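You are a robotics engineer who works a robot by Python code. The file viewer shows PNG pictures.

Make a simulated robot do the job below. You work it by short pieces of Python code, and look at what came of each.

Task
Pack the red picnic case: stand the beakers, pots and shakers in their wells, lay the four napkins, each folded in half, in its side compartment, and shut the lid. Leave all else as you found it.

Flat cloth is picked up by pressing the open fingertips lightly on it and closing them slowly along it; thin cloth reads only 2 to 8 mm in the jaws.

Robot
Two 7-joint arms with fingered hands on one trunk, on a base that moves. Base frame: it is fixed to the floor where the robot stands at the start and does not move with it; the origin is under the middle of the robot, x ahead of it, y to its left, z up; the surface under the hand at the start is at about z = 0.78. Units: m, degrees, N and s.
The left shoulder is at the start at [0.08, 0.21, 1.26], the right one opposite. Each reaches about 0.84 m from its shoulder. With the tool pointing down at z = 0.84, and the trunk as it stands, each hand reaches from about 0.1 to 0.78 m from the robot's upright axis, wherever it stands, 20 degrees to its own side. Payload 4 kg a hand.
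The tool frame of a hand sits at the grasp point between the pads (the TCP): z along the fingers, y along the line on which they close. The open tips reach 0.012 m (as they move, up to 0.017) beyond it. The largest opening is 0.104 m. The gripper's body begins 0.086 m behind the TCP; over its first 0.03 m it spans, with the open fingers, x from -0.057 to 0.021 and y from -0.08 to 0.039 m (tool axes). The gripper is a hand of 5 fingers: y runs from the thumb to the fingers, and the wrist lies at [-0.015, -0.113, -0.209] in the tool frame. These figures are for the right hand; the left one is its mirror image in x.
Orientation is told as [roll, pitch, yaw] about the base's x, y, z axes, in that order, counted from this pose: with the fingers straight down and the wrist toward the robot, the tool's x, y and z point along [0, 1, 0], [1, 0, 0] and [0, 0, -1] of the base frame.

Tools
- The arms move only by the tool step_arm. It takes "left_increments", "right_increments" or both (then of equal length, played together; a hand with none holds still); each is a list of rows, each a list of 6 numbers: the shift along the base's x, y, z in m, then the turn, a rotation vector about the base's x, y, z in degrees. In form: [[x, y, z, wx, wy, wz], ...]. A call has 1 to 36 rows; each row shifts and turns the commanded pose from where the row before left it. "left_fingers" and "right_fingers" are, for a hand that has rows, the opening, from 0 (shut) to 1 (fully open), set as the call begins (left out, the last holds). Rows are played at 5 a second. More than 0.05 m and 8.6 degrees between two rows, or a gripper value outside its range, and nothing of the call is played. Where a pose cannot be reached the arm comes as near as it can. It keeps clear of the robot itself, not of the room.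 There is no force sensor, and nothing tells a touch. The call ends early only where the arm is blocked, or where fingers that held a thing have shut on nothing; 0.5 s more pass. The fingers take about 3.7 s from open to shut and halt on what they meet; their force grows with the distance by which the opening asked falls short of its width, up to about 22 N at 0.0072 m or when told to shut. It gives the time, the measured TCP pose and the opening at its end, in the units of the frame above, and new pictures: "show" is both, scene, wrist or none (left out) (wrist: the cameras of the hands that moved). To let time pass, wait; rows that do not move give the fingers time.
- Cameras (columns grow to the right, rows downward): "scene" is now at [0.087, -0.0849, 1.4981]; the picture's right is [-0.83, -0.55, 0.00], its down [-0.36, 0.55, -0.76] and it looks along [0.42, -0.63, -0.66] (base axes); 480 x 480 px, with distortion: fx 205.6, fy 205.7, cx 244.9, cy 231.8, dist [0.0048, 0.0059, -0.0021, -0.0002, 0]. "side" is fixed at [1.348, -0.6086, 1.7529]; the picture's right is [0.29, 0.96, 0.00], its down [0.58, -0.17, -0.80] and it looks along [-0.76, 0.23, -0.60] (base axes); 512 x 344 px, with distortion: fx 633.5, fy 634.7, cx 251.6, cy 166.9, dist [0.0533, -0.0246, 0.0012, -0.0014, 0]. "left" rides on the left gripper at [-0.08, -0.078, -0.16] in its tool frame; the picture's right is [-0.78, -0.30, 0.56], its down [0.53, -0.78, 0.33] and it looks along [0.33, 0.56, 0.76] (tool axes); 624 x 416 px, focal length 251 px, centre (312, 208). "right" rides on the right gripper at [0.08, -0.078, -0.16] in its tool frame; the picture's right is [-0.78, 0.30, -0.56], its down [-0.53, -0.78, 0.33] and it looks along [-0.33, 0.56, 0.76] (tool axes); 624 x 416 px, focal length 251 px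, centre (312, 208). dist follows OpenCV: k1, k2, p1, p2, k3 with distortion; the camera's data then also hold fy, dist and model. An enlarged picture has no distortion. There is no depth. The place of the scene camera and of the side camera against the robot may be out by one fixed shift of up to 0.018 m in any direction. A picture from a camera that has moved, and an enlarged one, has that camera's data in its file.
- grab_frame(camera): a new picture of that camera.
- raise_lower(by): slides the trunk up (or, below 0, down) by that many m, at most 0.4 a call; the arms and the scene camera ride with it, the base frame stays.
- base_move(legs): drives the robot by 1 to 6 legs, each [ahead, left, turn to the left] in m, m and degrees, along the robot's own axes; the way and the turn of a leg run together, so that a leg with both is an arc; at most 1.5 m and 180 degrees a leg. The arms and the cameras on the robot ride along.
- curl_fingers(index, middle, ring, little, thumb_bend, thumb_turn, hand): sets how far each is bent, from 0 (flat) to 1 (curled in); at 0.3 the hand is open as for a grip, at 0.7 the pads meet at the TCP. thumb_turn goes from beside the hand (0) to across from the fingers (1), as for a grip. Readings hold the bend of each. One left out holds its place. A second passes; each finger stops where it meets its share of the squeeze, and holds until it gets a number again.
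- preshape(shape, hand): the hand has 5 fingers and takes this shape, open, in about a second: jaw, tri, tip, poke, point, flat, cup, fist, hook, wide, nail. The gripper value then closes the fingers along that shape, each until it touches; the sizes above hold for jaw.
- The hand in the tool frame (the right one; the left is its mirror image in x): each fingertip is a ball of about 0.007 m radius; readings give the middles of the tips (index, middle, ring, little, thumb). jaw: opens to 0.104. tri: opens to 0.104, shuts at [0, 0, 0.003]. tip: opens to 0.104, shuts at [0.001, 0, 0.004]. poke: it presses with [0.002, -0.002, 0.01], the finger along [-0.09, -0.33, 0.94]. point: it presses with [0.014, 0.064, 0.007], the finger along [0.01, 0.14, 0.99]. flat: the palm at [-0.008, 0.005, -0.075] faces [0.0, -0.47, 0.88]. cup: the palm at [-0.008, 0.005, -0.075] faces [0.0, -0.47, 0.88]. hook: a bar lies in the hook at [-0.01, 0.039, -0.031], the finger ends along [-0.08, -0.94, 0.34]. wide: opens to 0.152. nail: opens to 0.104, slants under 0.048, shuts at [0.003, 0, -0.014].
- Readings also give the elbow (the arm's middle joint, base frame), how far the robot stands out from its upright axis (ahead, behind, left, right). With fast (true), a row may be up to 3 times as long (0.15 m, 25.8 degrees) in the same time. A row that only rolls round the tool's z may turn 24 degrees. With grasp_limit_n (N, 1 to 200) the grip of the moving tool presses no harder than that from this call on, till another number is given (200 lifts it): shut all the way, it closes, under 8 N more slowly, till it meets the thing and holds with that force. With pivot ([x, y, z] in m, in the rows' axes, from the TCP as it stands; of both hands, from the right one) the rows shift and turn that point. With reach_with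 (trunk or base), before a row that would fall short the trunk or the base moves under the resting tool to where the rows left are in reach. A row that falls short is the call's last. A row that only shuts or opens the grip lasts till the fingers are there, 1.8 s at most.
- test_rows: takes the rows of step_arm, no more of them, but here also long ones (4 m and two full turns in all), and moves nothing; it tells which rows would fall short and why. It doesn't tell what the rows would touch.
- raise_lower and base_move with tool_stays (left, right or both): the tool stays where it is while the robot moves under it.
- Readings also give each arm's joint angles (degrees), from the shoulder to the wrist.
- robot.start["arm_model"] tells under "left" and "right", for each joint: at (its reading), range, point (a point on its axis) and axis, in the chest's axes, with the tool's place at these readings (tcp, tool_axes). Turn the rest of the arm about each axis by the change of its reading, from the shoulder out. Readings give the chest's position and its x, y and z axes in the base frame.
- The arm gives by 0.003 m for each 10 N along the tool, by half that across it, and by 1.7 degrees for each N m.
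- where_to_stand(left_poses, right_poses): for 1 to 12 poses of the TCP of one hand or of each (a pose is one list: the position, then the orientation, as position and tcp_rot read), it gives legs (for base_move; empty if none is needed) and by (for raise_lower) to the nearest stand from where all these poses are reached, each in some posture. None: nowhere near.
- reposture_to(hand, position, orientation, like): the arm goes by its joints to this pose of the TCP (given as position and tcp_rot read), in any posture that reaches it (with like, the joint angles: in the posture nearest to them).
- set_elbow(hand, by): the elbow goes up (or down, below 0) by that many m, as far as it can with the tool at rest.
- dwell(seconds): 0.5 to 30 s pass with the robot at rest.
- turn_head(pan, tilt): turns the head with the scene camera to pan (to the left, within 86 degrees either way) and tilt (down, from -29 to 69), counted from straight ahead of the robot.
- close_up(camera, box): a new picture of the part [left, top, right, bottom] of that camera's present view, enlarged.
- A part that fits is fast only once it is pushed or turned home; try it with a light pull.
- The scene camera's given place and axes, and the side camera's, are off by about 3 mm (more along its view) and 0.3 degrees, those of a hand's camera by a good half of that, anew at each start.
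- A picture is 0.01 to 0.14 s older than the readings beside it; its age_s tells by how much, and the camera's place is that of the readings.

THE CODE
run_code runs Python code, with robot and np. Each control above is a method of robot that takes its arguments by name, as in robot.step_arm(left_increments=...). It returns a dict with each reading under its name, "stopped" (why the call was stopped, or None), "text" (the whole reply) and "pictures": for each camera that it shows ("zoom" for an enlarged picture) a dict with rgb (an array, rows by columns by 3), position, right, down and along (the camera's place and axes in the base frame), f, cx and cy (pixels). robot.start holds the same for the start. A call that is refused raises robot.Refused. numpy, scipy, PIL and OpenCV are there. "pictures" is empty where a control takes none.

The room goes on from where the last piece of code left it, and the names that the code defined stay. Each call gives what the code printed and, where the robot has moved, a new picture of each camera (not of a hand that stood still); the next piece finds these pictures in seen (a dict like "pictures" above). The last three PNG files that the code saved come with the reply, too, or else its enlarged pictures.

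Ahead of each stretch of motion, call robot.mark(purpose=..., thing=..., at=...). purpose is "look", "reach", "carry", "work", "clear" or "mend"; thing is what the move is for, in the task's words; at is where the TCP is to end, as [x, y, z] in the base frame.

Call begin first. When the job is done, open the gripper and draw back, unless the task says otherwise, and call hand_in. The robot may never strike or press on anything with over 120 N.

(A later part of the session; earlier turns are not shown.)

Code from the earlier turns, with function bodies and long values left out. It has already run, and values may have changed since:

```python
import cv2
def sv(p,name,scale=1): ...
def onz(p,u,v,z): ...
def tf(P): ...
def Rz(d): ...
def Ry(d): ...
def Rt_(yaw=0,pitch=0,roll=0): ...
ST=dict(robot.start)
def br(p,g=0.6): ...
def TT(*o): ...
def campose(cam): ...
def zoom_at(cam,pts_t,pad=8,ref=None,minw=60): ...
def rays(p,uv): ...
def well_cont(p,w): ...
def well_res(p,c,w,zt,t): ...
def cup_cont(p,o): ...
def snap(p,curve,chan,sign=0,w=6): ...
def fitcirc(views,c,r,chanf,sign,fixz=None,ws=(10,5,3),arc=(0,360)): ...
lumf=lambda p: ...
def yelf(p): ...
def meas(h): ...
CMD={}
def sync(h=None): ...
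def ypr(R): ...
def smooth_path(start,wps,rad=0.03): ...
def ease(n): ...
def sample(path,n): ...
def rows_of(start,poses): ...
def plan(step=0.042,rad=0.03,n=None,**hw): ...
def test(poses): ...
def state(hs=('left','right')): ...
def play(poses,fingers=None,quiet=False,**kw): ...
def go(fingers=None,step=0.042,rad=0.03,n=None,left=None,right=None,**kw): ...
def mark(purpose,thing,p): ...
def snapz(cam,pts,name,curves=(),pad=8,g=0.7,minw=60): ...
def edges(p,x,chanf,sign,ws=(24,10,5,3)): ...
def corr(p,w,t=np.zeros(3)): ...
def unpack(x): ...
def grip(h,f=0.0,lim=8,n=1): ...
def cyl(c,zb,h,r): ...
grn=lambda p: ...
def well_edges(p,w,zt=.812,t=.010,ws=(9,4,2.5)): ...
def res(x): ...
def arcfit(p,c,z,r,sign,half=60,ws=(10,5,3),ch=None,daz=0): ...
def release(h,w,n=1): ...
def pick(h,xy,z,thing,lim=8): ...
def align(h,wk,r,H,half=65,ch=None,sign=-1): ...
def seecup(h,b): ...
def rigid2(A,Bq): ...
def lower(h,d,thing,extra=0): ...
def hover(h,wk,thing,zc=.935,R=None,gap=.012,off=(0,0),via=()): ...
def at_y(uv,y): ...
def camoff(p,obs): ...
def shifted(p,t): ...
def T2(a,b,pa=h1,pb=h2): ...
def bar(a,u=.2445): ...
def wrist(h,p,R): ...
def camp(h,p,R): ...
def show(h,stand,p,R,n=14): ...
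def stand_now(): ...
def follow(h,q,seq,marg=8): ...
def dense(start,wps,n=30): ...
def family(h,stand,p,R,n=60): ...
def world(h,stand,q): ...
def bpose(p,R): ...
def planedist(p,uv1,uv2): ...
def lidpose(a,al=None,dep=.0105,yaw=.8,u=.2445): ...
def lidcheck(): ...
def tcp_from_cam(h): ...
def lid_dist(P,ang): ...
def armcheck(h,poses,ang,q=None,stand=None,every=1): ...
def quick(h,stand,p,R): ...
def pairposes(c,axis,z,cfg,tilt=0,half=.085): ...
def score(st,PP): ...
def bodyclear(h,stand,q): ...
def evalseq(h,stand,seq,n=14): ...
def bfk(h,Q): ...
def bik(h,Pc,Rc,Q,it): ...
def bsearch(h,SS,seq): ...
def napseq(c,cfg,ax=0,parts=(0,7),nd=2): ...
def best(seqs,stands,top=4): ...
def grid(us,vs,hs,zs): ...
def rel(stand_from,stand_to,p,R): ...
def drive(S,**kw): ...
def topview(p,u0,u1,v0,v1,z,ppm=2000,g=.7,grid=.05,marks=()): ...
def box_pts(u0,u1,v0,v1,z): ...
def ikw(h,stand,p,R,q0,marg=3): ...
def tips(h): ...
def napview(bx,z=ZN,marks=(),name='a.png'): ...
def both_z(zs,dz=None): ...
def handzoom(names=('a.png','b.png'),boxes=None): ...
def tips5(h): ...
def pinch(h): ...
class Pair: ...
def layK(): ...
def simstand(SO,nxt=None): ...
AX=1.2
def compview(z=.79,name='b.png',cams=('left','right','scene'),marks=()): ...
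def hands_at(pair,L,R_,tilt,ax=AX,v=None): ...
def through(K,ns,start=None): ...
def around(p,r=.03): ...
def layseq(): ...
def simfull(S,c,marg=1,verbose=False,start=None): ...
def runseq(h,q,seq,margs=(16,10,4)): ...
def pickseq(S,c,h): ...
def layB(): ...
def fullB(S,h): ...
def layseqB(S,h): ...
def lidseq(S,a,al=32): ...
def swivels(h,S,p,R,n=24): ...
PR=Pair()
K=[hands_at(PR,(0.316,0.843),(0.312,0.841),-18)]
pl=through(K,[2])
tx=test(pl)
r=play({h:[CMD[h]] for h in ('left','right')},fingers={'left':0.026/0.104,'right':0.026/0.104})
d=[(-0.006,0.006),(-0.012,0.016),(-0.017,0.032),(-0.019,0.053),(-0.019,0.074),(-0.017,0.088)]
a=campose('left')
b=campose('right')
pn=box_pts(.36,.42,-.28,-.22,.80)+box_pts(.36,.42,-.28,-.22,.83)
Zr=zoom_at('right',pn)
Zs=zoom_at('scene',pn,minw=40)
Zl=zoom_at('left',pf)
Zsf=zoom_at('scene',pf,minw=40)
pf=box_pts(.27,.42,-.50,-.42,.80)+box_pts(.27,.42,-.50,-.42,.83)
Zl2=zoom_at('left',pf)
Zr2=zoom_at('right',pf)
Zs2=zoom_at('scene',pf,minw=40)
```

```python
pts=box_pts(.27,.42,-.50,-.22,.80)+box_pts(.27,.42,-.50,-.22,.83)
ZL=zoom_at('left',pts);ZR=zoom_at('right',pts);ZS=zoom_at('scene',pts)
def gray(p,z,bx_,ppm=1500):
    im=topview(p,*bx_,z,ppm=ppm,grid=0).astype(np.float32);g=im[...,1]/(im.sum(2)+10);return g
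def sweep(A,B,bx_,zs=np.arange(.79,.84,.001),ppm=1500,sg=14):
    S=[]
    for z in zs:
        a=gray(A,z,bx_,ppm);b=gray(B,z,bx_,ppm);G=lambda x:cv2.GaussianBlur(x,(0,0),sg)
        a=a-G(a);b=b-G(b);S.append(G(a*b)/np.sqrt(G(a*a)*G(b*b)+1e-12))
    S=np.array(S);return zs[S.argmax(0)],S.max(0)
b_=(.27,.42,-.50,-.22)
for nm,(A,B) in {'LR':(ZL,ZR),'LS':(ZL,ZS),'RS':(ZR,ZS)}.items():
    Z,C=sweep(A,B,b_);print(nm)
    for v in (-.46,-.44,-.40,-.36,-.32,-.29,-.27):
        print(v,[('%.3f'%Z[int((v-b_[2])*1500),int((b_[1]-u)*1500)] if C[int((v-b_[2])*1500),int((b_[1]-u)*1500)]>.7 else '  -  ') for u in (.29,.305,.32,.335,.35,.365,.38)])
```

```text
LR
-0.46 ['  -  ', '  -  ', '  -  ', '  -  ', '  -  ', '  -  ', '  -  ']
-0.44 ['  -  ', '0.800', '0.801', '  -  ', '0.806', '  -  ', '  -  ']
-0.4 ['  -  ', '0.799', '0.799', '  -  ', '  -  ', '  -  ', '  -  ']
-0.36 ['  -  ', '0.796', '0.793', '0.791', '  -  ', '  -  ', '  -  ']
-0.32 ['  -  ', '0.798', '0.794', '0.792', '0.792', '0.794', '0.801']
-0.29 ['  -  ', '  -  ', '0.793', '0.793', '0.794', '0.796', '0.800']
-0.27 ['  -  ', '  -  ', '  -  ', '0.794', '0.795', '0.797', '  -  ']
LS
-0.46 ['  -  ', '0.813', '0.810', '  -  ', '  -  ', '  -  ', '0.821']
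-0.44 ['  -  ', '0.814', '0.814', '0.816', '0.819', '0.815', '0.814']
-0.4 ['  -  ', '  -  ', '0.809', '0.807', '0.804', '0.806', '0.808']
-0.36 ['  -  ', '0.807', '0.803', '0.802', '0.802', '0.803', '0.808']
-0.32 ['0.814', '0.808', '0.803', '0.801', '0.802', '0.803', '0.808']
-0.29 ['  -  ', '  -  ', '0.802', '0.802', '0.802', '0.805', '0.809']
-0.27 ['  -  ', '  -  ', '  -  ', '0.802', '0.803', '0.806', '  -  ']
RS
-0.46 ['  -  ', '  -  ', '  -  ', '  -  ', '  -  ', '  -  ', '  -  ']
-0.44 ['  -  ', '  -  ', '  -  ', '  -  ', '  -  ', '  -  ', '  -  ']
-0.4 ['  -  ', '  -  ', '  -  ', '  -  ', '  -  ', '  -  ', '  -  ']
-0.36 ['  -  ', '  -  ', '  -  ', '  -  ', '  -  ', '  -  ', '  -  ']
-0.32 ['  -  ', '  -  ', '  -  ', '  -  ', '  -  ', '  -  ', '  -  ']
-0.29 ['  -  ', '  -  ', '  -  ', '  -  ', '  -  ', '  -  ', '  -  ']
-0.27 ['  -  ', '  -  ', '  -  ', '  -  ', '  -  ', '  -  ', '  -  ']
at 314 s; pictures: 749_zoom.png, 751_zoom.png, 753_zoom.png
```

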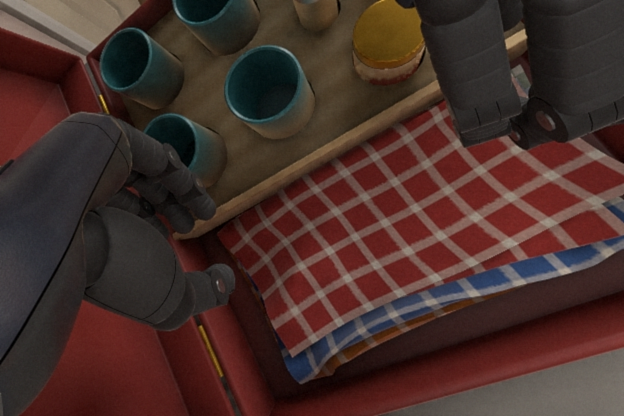

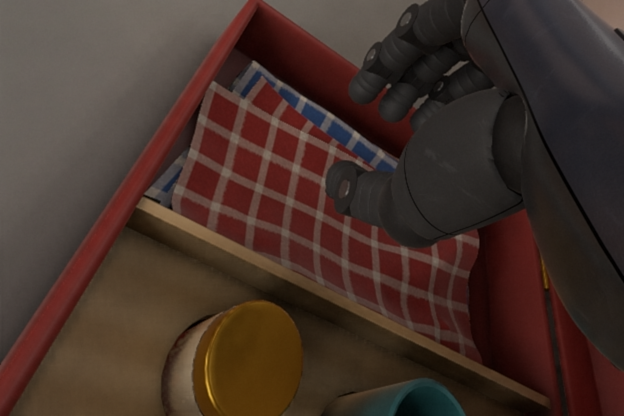

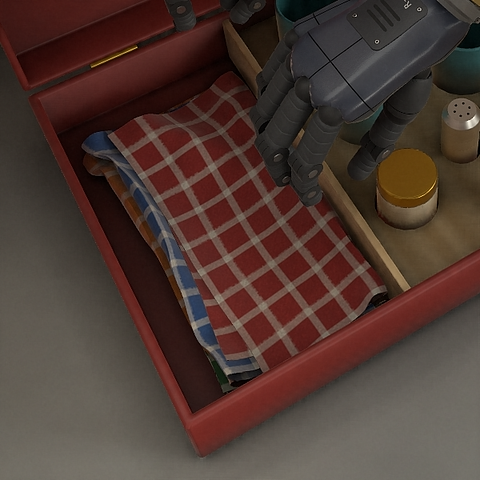

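```python
mark('mend','red napkin',(0.327,-0.281,0.805))
Tl=(np.array([0.331,-0.428,0.835]),Rz(AX)@Rt_(-90));Tr=(np.array([0.327,-0.281,0.835]),Rz(AX)@Rt_(90))
pl=plan(step=.03,rad=.03,left=[(np.array([0.328,-0.432,0.88]),Rz(AX)@Ry(-4)@Rt_(-90)),Tl],right=[(np.array([0.323,-0.281,0.88]),Rz(AX)@Ry(-4)@Rt_(90)),Tr])
tx=test(pl);assert 'every row' in tx,tx
play(pl,fingers={'left':0.046/0.104,'right':0.046/0.104})
print(tips5('left').round(3));print(tips5('right').round(3))
compview(z=.797,marks=list(tips5('left')[[0,1,4]])+list(tips5('right')[[0,1,4]]))
handzoom()
```

```text
["left joints allow a turn about the tool's z of: [50.0, -110.0]", "right joints allow a turn about the tool's z of: [260.0, -90.0]"]
left [ 0.332  -0.4284  0.8351] [-88.5   0.   -0.2] w 0.0423 err [ 0.001  -0.0004  0.0001] q [19.7, 40.2, -39.7, 58.9, 53.2, -67.7, -53.3] elb [ 0.65 -0.22  1.02]
right [ 0.3273 -0.2798  0.8348] [91.2  0.2 -0.1] w 0.0432 err [ 0.0003  0.0012 -0.0002] q [10.3, 47.6, -62.7, 58.8, 77.6, -80.5, -83.4] elb [ 0.14 -0.    1.05]
[[ 0.302 -0.423  0.831]
 [ 0.302 -0.44   0.831]
 [ 0.301 -0.457  0.835]
 [ 0.301 -0.472  0.848]
 [ 0.363 -0.428  0.832]]
[[ 0.357 -0.273  0.831]
 [ 0.357 -0.29   0.831]
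 [ 0.358 -0.308  0.835]
 [ 0.36  -0.322  0.847]
 [ 0.296 -0.28   0.832]]
at 316 s; pictures: scene, right, left, side, b.png, a.png
```

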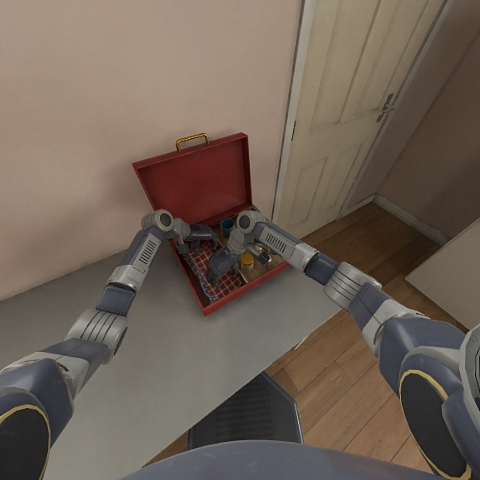

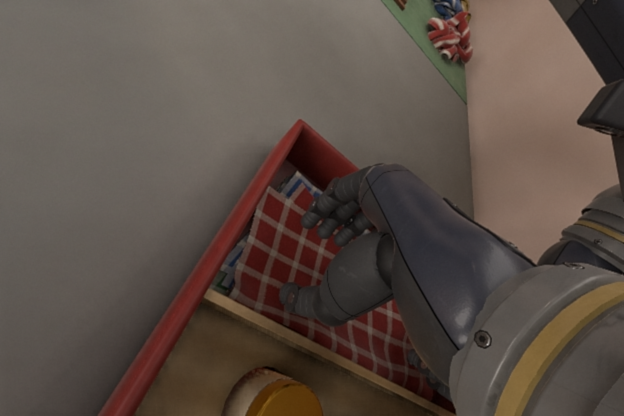

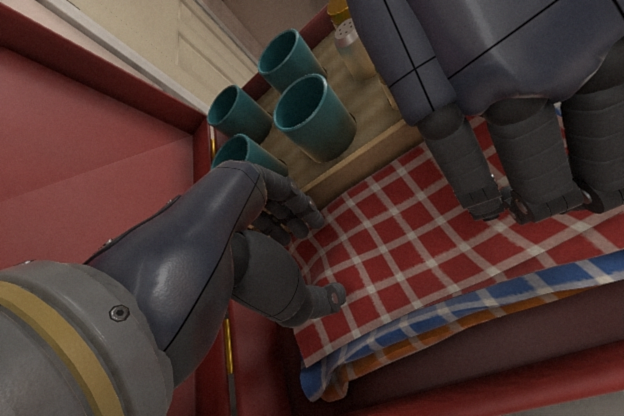

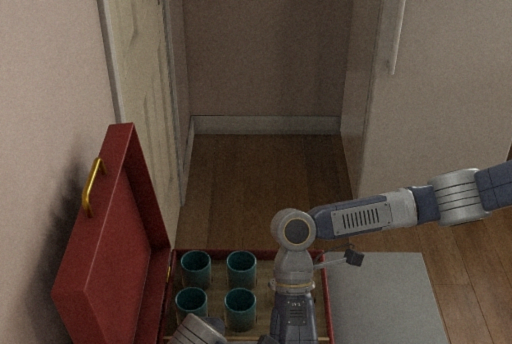

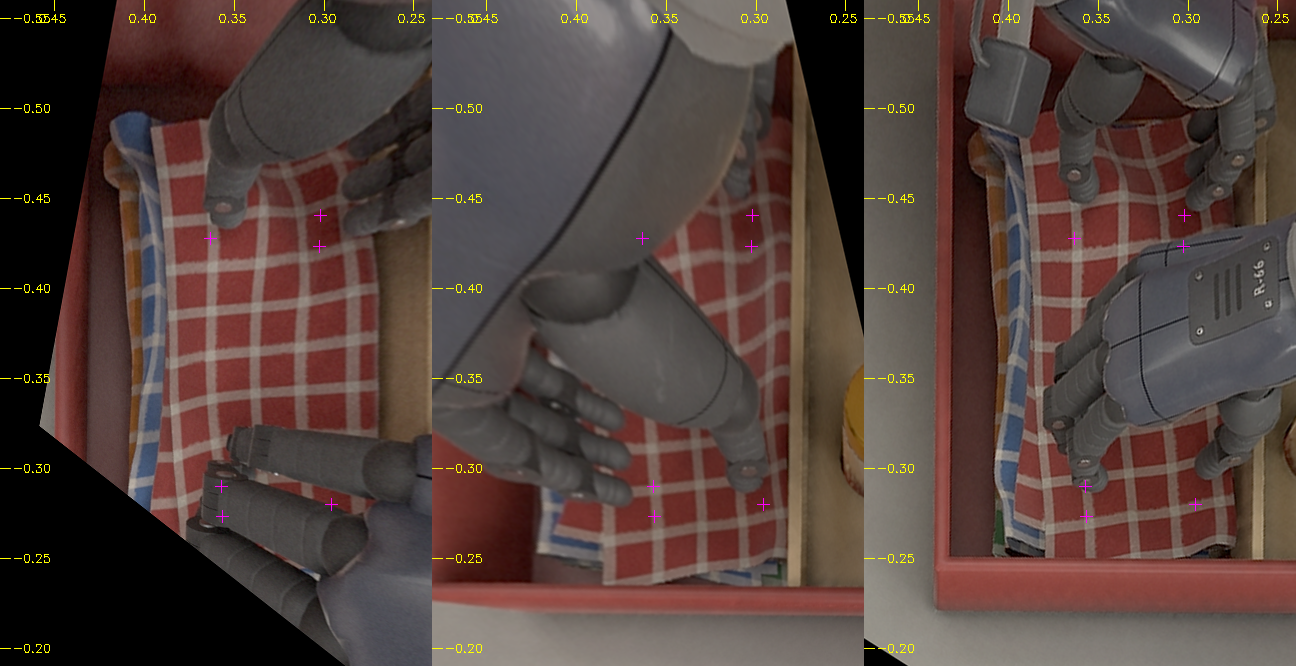

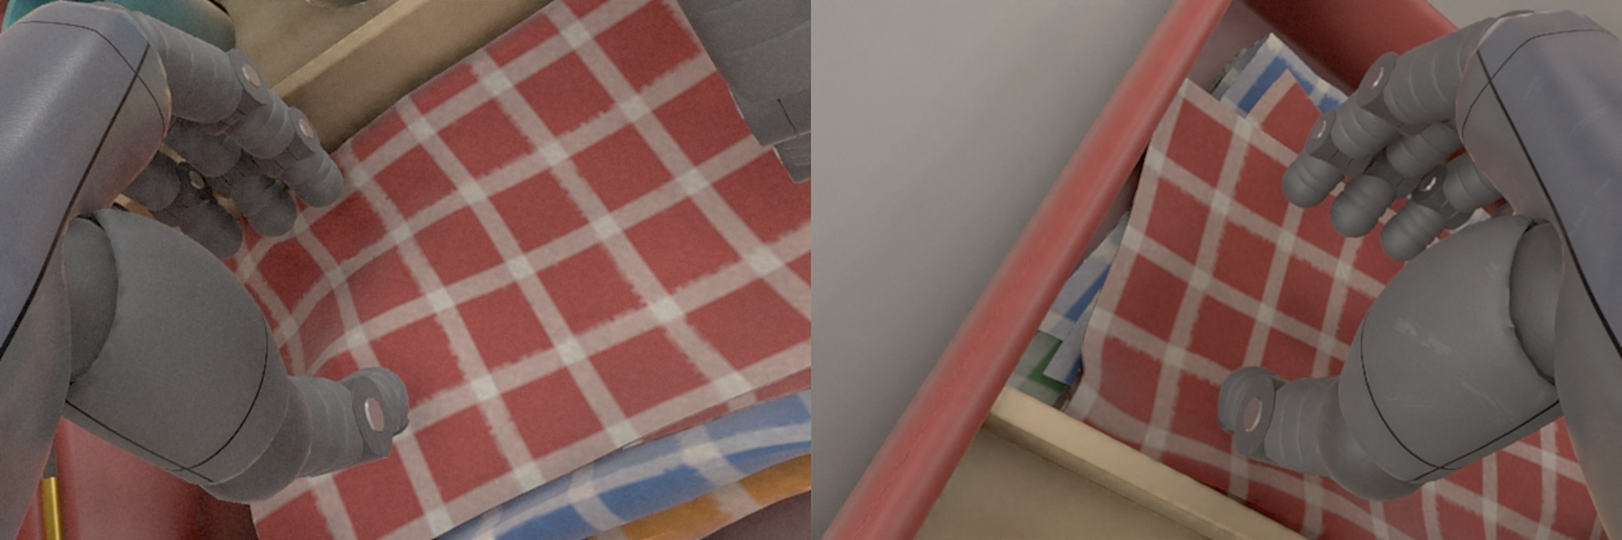

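```python
ZL=campose('left');ZR=campose('right')
Z,C=sweep(ZL,ZR,b_,zs=np.arange(.78,.83,.001))
for v in (-.44,-.40,-.38,-.36,-.32,-.29,-.27):
    print(v,[('%.3f'%Z[int((v-b_[2])*1500),int((b_[1]-u)*1500)] if C[int((v-b_[2])*1500),int((b_[1]-u)*1500)]>.7 else '  -  ') for u in (.29,.305,.32,.335,.35,.365,.38)])
play(both_z([0.822,0.813,0.809]))
handzoom()
```

```text
-0.44 ['  -  ', '  -  ', '  -  ', '  -  ', '  -  ', '  -  ', '  -  ']
-0.4 ['  -  ', '  -  ', '  -  ', '  -  ', '  -  ', '  -  ', '  -  ']
-0.38 ['  -  ', '  -  ', '  -  ', '  -  ', '  -  ', '  -  ', '  -  ']
-0.36 ['  -  ', '  -  ', '  -  ', '  -  ', '  -  ', '  -  ', '  -  ']
-0.32 ['  -  ', '  -  ', '  -  ', '  -  ', '  -  ', '  -  ', '  -  ']
-0.29 ['  -  ', '  -  ', '  -  ', '  -  ', '  -  ', '  -  ', '  -  ']
-0.27 ['  -  ', '  -  ', '  -  ', '  -  ', '  -  ', '  -  ', '  -  ']
["left joints allow a turn about the tool's z of: [40.0, -110.0]", "right joints allow a turn about the tool's z of: [250.0, -70.0]"]
left [ 0.3314 -0.4278  0.8087] [-88.5   0.1  -0.2] w 0.0423 err [ 0.0004  0.0002 -0.0003] q [18.5, 39.2, -39.4, 54.6, 53.9, -64.1, -56.5] elb [ 0.64 -0.21  1.02]
right [ 0.3273 -0.28    0.8091] [91.2  0.1 -0.1] w 0.0432 err [0.0003 0.001  0.0001] q [9.2, 46.8, -64.0, 54.5, 78.5, -77.4, -86.8] elb [ 0.14 -0.    1.05]
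at 318 s; pictures: scene, right, left, side, a.png
```

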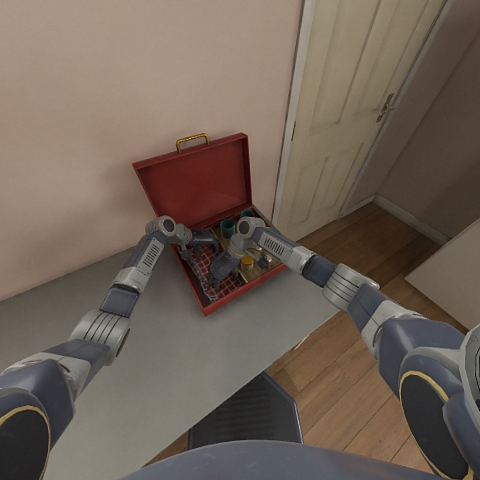

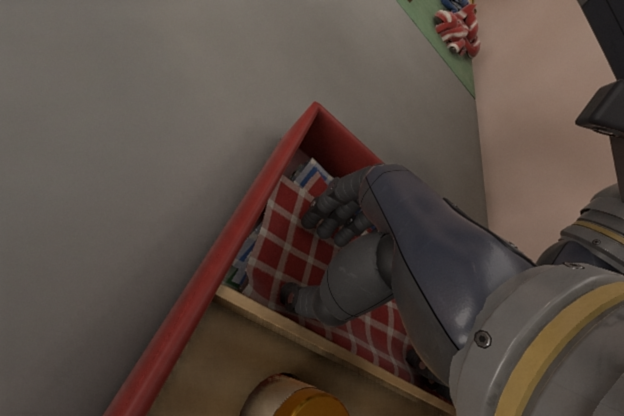

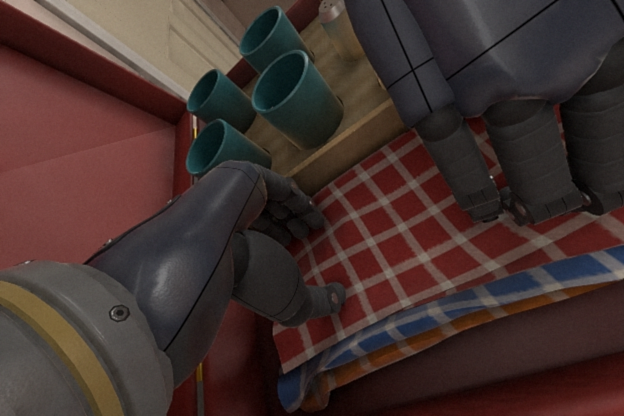

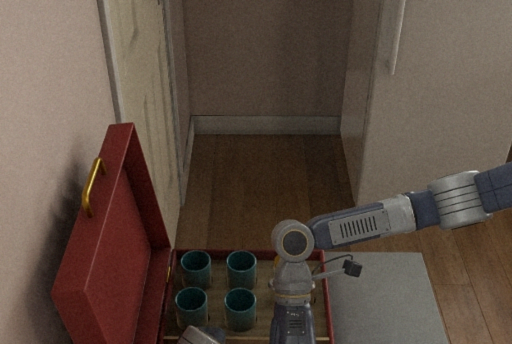

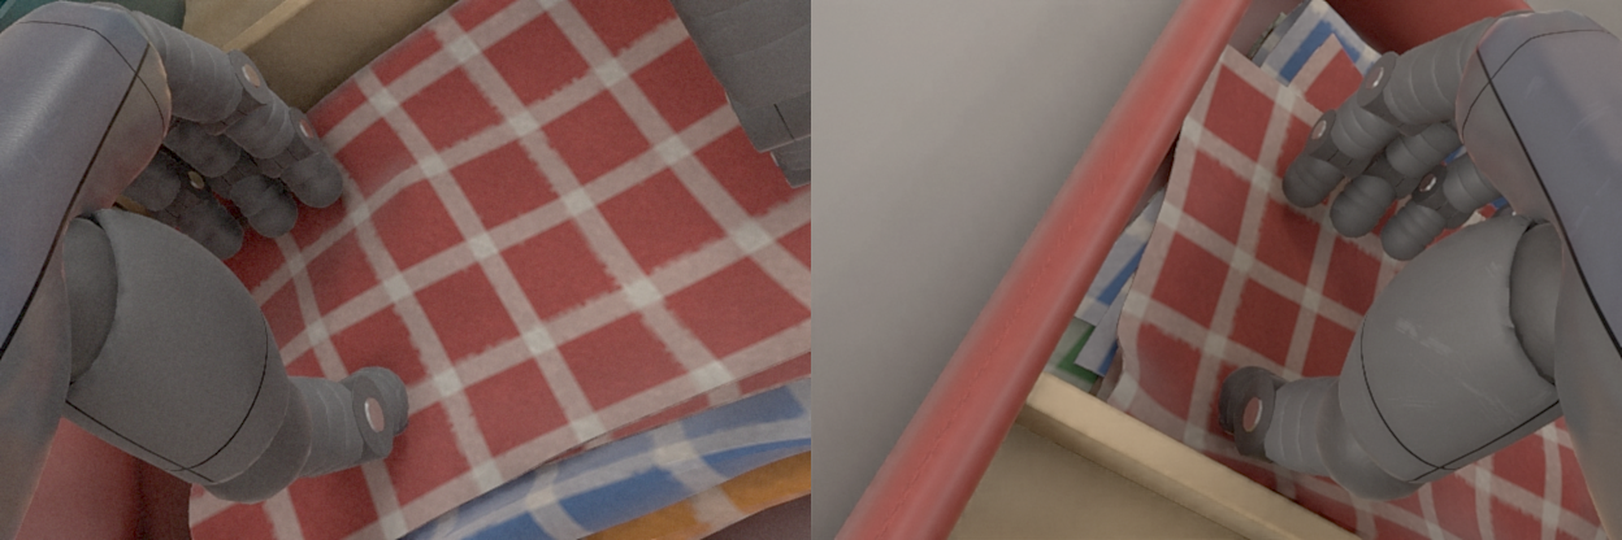

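```python
play(both_z([0.806,0.8035]))
handzoom()
```

```text
["left joints allow a turn about the tool's z of: [40.0, -110.0]", "right joints allow a turn about the tool's z of: [250.0, -70.0]"]
left [ 0.3314 -0.428   0.8058] [-88.4  -0.5   0. ] w 0.0445 err [ 0.0004 -0.      0.0023] q [18.4, 39.0, -39.1, 54.0, 54.3, -63.3, -57.4] elb [ 0.64 -0.21  1.02]
right [ 0.328  -0.2799  0.8041] [91.2  0.1 -0.1] w 0.0435 err [0.001  0.0011 0.0006] q [8.8, 46.5, -63.8, 53.4, 78.6, -76.9, -87.7] elb [ 0.15 -0.    1.05]
at 318 s; pictures: scene, right, left, side, a.png
```

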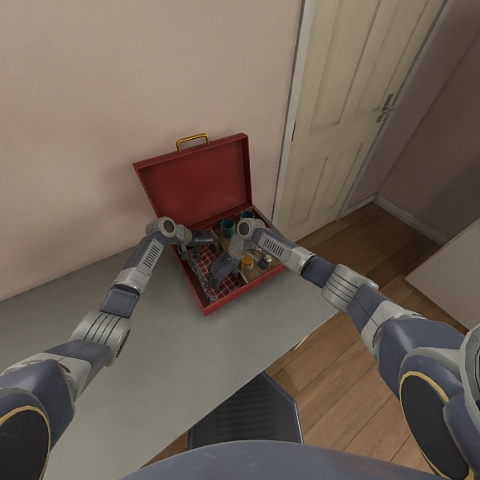

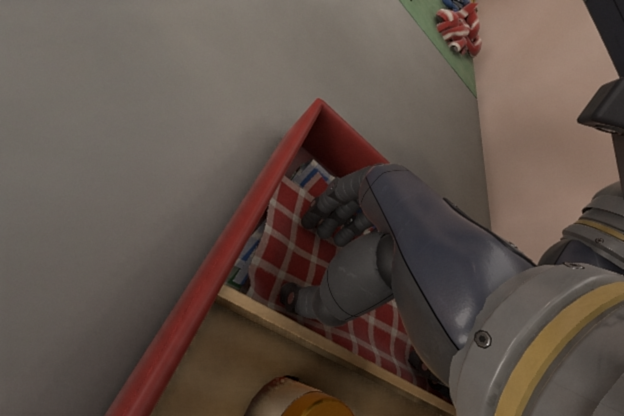

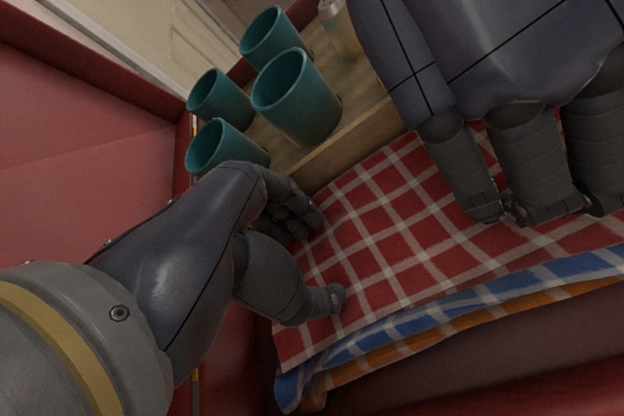

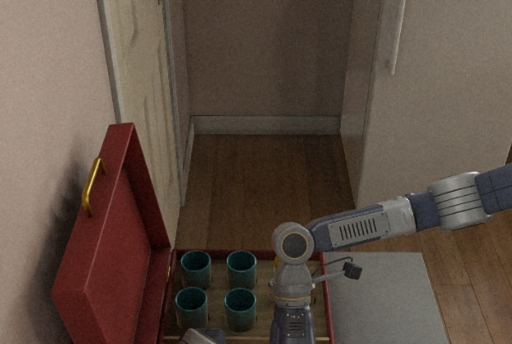

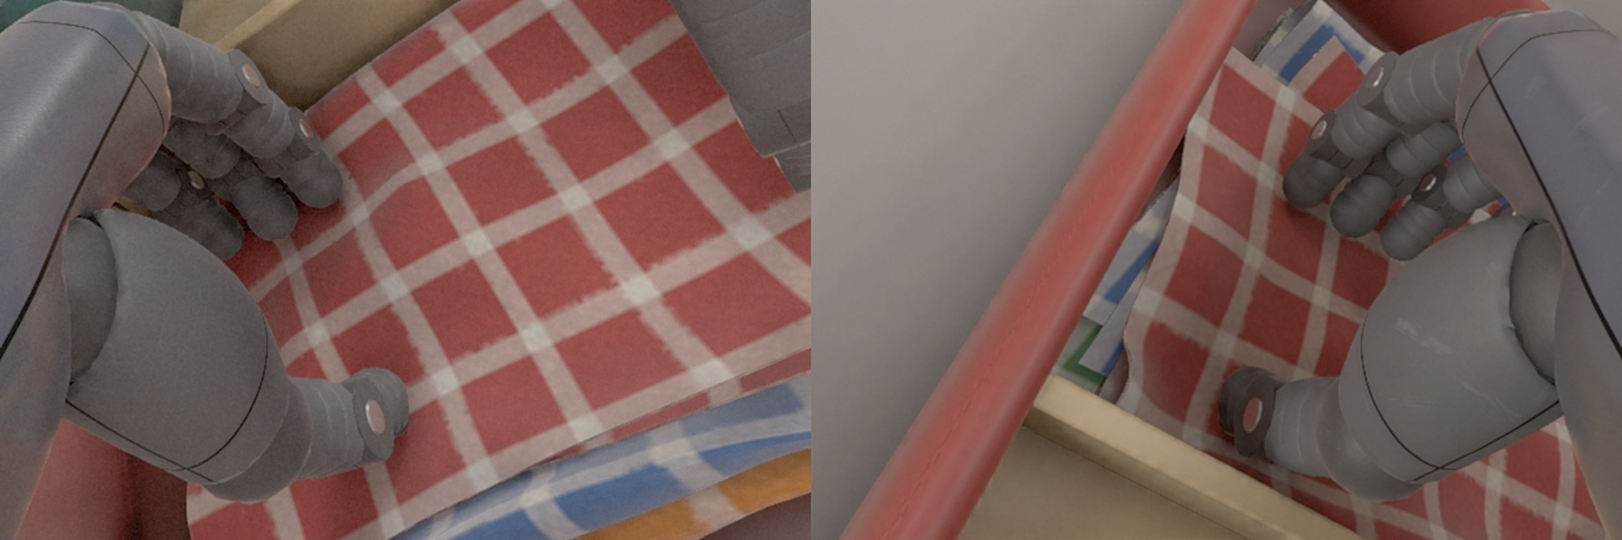

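```python
pl={'left':[(np.array([*CMD['left'][0][:2],0.8068]),CMD['left'][1])],'right':[(np.array([*CMD['right'][0][:2],0.8042]),CMD['right'][1])]}
play(pl,quiet=True)
r=play({h:[CMD[h]]*4 for h in CMD},fingers={'left':0.02/0.104,'right':0.02/0.104},grasp_limit_n=6)
if r['stopped']: sync()
print(tips5('left').round(4));print(tips5('right').round(4))
handzoom()
compview(z=.797)
```

```text
["left joints allow a turn about the tool's z of: [40.0, -110.0]", "right joints allow a turn about the tool's z of: [250.0, -70.0]"]
["left joints allow a turn about the tool's z of: [40.0, -110.0]", "right joints allow a turn about the tool's z of: [250.0, -70.0]"]
left [ 0.3312 -0.428   0.807 ] [-88.9   0.1   0. ] w 0.0198 err [0.0002 0.     0.0002] q [18.4, 39.2, -39.3, 54.3, 54.0, -63.9, -57.2] elb [ 0.64 -0.21  1.02]
right [ 0.3277 -0.2799  0.8041] [91.2  0.1 -0.1] w 0.0203 err [ 0.0007  0.0011 -0.0001] q [8.9, 46.5, -63.9, 53.7, 78.4, -76.9, -87.5] elb [ 0.15 -0.    1.05]
[[ 0.3168 -0.4219  0.8044]
 [ 0.3161 -0.4391  0.8039]
 [ 0.3196 -0.4552  0.8067]
 [ 0.3179 -0.4716  0.8191]
 [ 0.3414 -0.4267  0.8059]]
[[ 0.3406 -0.2739  0.8011]
 [ 0.3441 -0.2906  0.8015]
 [ 0.3402 -0.3074  0.8038]
 [ 0.3428 -0.3226  0.816 ]
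 [ 0.3169 -0.2789  0.8033]]
at 321 s; pictures: scene, right, left, side, a.png, b.png
```

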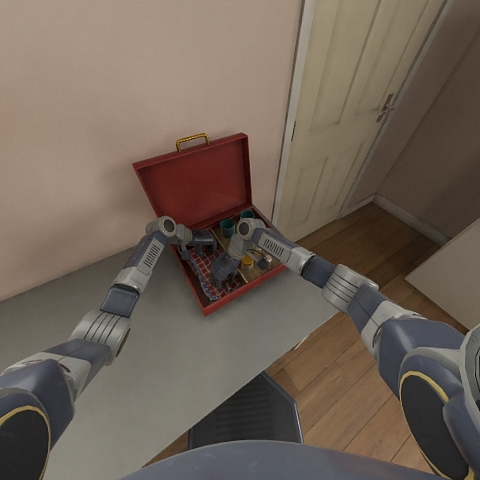

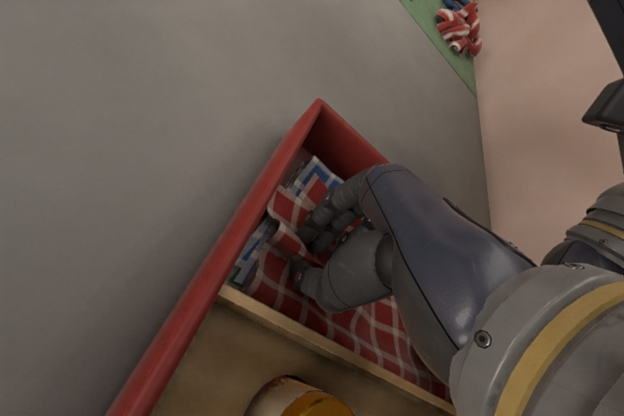

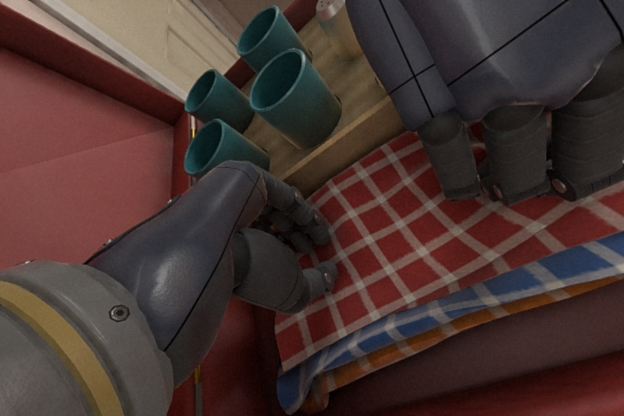

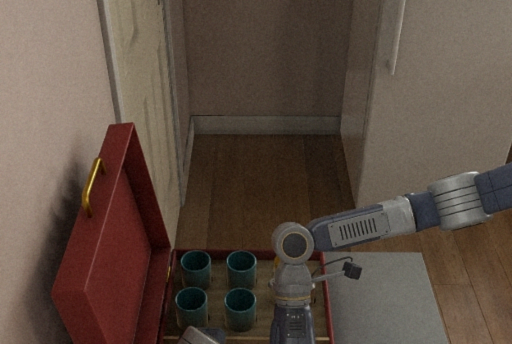

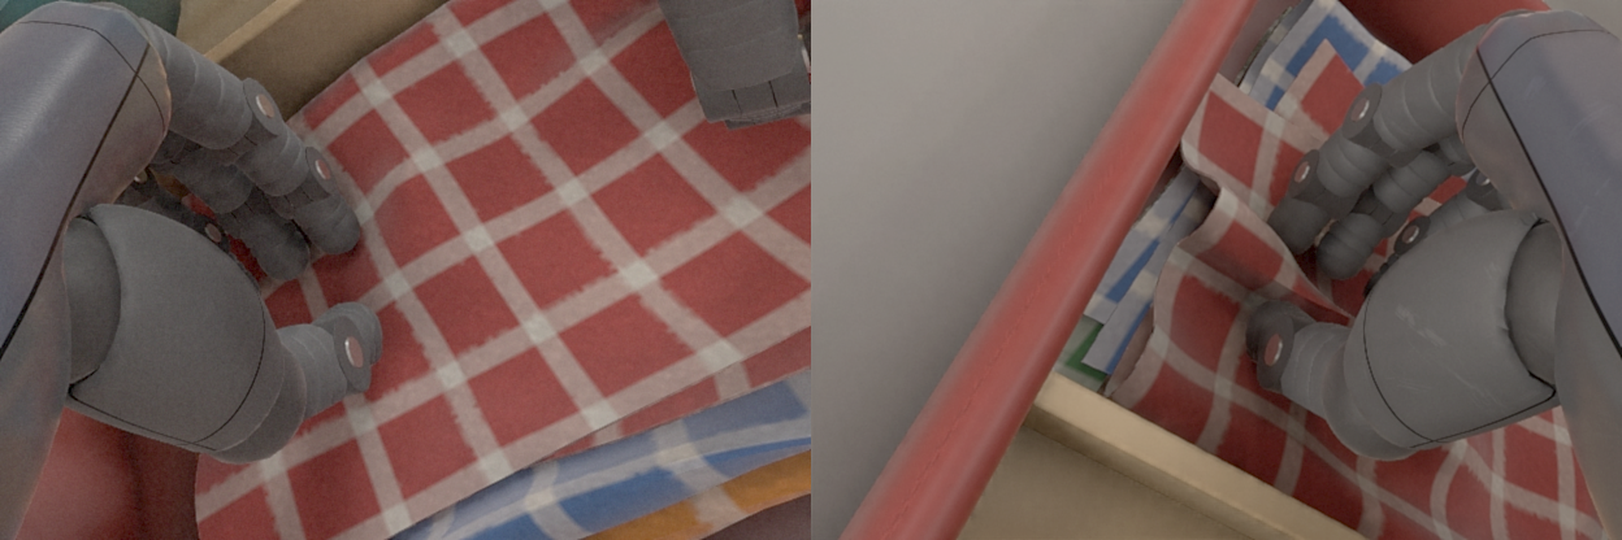

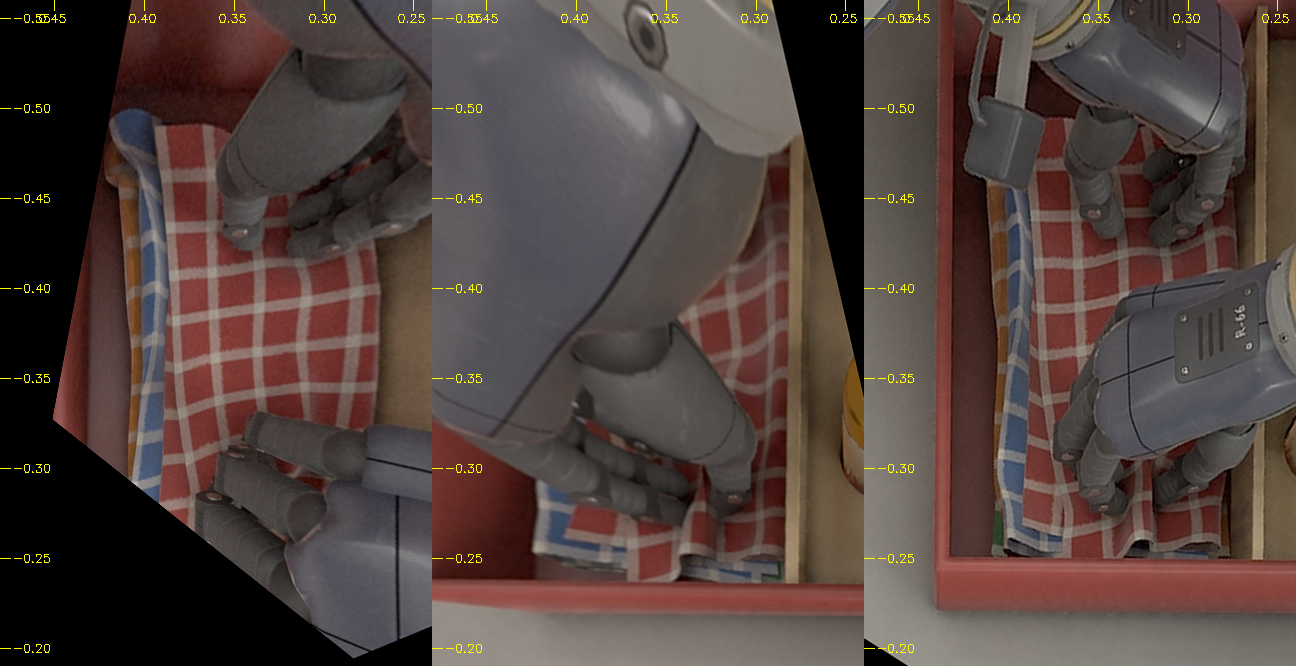

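```python
pL,RL=CMD['left']
play({'left':[(pL+[0,0,.006],RL)],'right':[CMD['right']]},quiet=True)
r=play({'left':[(pL+[0,0,.010],RL)]*5,'right':[CMD['right']]*5},fingers={'left':0.048/0.104,'right':0},grasp_limit_n=7.8)
if r['stopped']: sync()
r=play({'left':[(np.array([pL[0]+.001,pL[1],z]),RL) for z in (0.810,0.806,0.8042)],'right':[CMD['right']]*3})
print(tips5('left').round(4));print(tips5('right').round(4))
r=play({h:[CMD[h]]*4 for h in CMD},fingers={'left':0.02/0.104,'right':0})
if r['stopped']: sync()
print(tips5('left').round(4));print(tips5('right').round(4))
handzoom()
compview(z=.797)
```

```text
["left joints allow a turn about the tool's z of: [40.0, -110.0]", "right joints allow a turn about the tool's z of: [250.0, -70.0]"]
["left joints allow a turn about the tool's z of: [50.0, -110.0]", "right joints allow a turn about the tool's z of: [240.0, -70.0]"]
left [ 0.3311 -0.4278  0.8171] [-88.9   0.1   0. ] w 0.0483 err [0.0001 0.0002 0.0003] q [19.5, 39.9, -41.1, 56.1, 54.5, -64.9, -55.4] elb [ 0.65 -0.22  1.02]
right [ 0.3277 -0.2799  0.8042] [91.2  0.1 -0.1] w 0.0075 err [0.0007 0.0011 0.    ] q [8.9, 46.5, -63.9, 53.8, 78.4, -77.0, -87.4] elb [ 0.15 -0.    1.04]
["left joints allow a turn about the tool's z of: [40.0, -110.0]", "right joints allow a turn about the tool's z of: [250.0, -70.0]"]
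left [ 0.3324 -0.4278  0.8056] [-88.8  -0.1   0.1] w 0.048 err [0.0004 0.0002 0.0014] q [19.2, 39.3, -40.8, 54.3, 54.9, -63.3, -57.1] elb [ 0.65 -0.21  1.02]
right [ 0.3279 -0.2799  0.8043] [91.2  0.2 -0.1] w 0.006 err [0.0009 0.0011 0.0001] q [8.9, 46.5, -63.9, 53.7, 78.5, -77.0, -87.4] elb [ 0.15 -0.    1.04]
[[ 0.3014 -0.4223  0.8015]
 [ 0.3014 -0.4395  0.8017]
 [ 0.3011 -0.4577  0.8055]
 [ 0.2998 -0.4715  0.8178]
 [ 0.3644 -0.4272  0.803 ]]
[[ 0.3357 -0.2735  0.8001]
 [ 0.3364 -0.2904  0.8011]
 [ 0.3336 -0.3078  0.804 ]
 [ 0.3357 -0.3232  0.8166]
 [ 0.3226 -0.2793  0.8029]]
["left joints allow a turn about the tool's z of: [40.0, -110.0]", "right joints allow a turn about the tool's z of: [250.0, -70.0]"]
left [ 0.3319 -0.4274  0.8047] [-88.9   0.1   0. ] w 0.0155 err [-0.0001  0.0006  0.0005] q [19.1, 39.4, -40.9, 54.2, 54.8, -63.4, -57.0] elb [ 0.65 -0.21  1.02]
right [ 0.3276 -0.28    0.8042] [91.2  0.1 -0.1] w 0.006 err [0.0006 0.001  0.    ] q [8.9, 46.5, -63.9, 53.8, 78.4, -77.0, -87.4] elb [ 0.15 -0.    1.04]
[[ 0.3184 -0.422   0.8006]
 [ 0.318  -0.4387  0.8008]
 [ 0.3218 -0.4557  0.8047]
 [ 0.3203 -0.4713  0.8165]
 [ 0.3457 -0.4272  0.8023]]
[[ 0.3354 -0.2736  0.8   ]
 [ 0.3361 -0.2905  0.801 ]
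 [ 0.333  -0.3067  0.8037]
 [ 0.3354 -0.3233  0.8165]
 [ 0.3224 -0.2794  0.8028]]
at 327 s; pictures: scene, right, side, a.png, b.png
```

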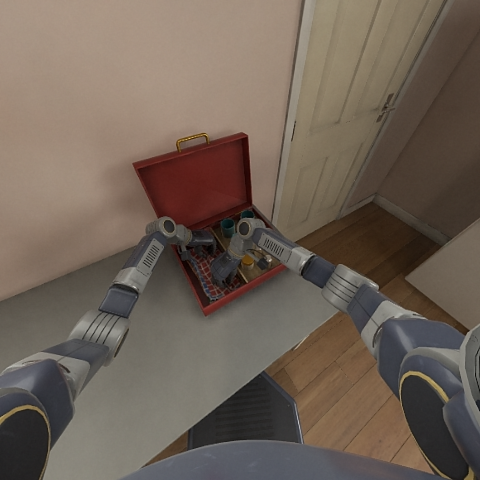

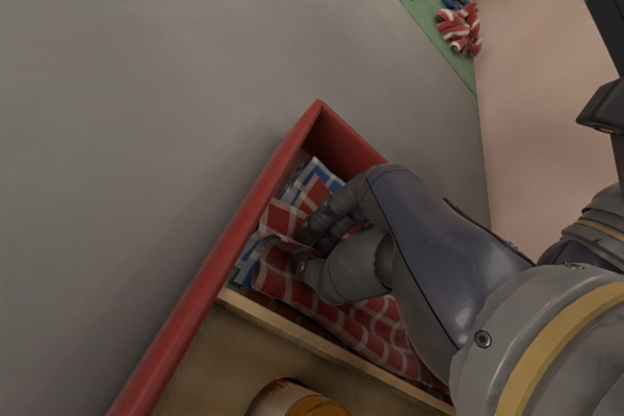

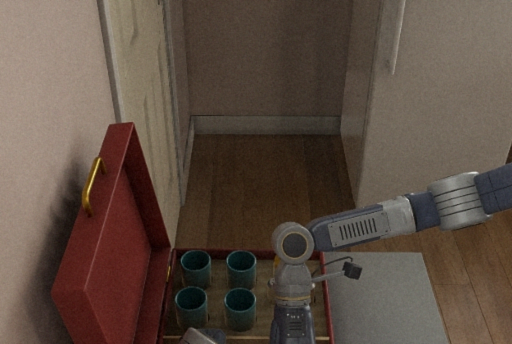

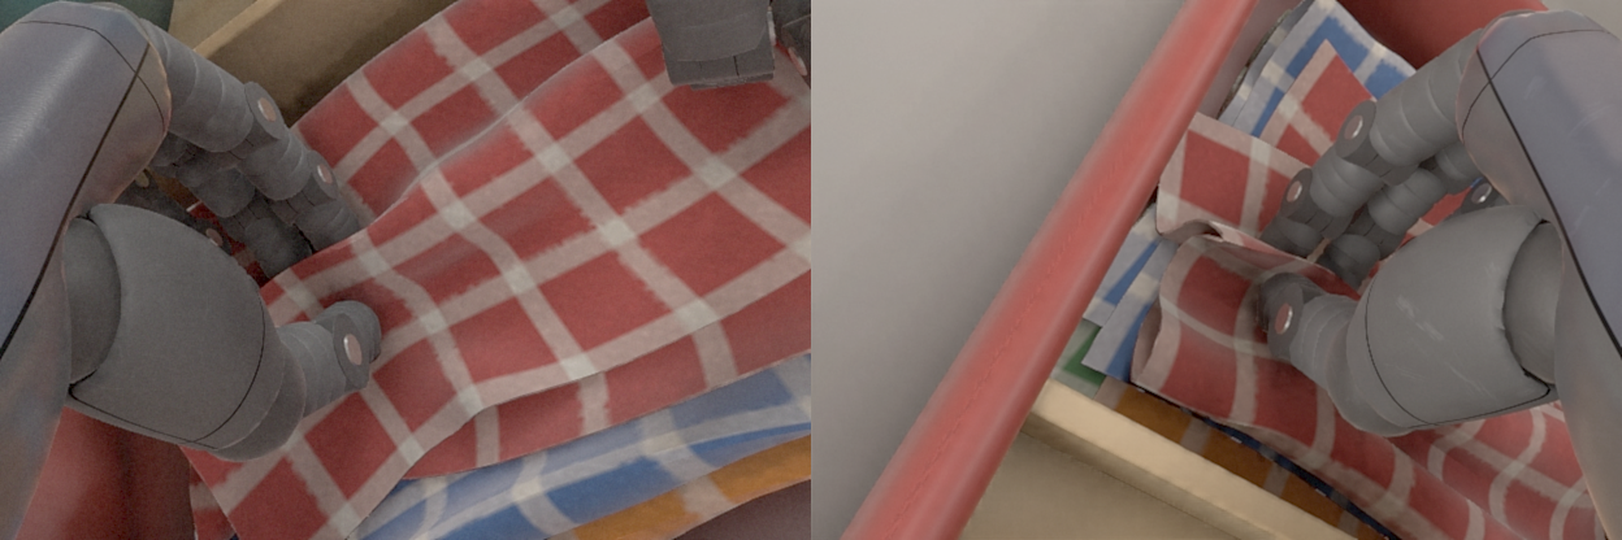

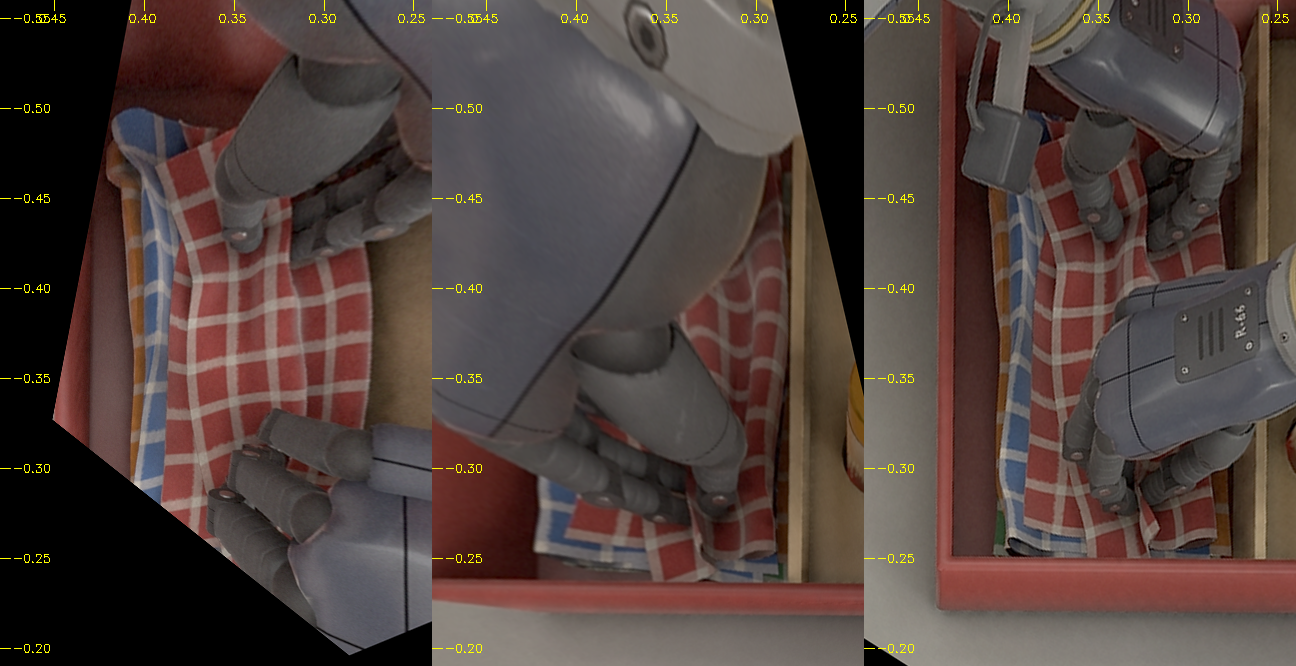

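```python
r=play({h:[CMD[h]]*2 for h in CMD},fingers={'left':0,'right':0},grasp_limit_n=7.8,quiet=True)
if r['stopped']: sync()
r=play({h:[CMD[h]] for h in CMD},fingers={'left':0,'right':0},grasp_limit_n=14,quiet=True)
if r['stopped']: sync()
r=play({h:[(CMD[h][0]+[a,0,b],CMD[h][1]) for a,b in [(0,.004),(0,.010),(0,.018),(-.002,.028),(-.004,.040),(-.006,.055)]] for h in CMD})
if r['stopped']: sync()
print(ST['right_fingertips'],ST['left_fingertips'])
handzoom()
compview(z=.80)
```

```text
["left joints allow a turn about the tool's z of: [40.0, -110.0]", "right joints allow a turn about the tool's z of: [250.0, -70.0]"]
["left joints allow a turn about the tool's z of: [40.0, -110.0]", "right joints allow a turn about the tool's z of: [250.0, -70.0]"]
["left joints allow a turn about the tool's z of: [50.0, -110.0]", "right joints allow a turn about the tool's z of: [180.0, -100.0]"]
left [ 0.326  -0.4278  0.8591] [-88.9   0.1   0. ] w 0.0035 err [ 0.      0.0002 -0.0001] q [19.7, 42.0, -40.3, 61.4, 53.3, -70.1, -50.3] elb [ 0.65 -0.22  1.02]
right [ 0.3218 -0.2799  0.8595] [91.2  0.1 -0.1] w 0.0047 err [0.0008 0.0011 0.0003] q [11.7, 49.3, -62.4, 61.8, 78.4, -83.1, -81.0] elb [ 0.13 -0.    1.06]
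[[0.0061, 0.0083, 0.0045], [-0.0108, 0.007, 0.0029], [-0.0268, 0.0035, 0.0], [-0.0438, 0.0058, -0.0119], [0.0007, -0.0036, 0.001]] [[-0.0059, 0.0078, 0.0044], [0.0111, 0.0058, 0.0029], [0.0277, 0.0025, 0.0012], [0.0431, 0.0042, -0.0123], [-0.0014, -0.0057, 0.0005]]
at 331 s; pictures: scene, right, left, side, a.png, b.png
```

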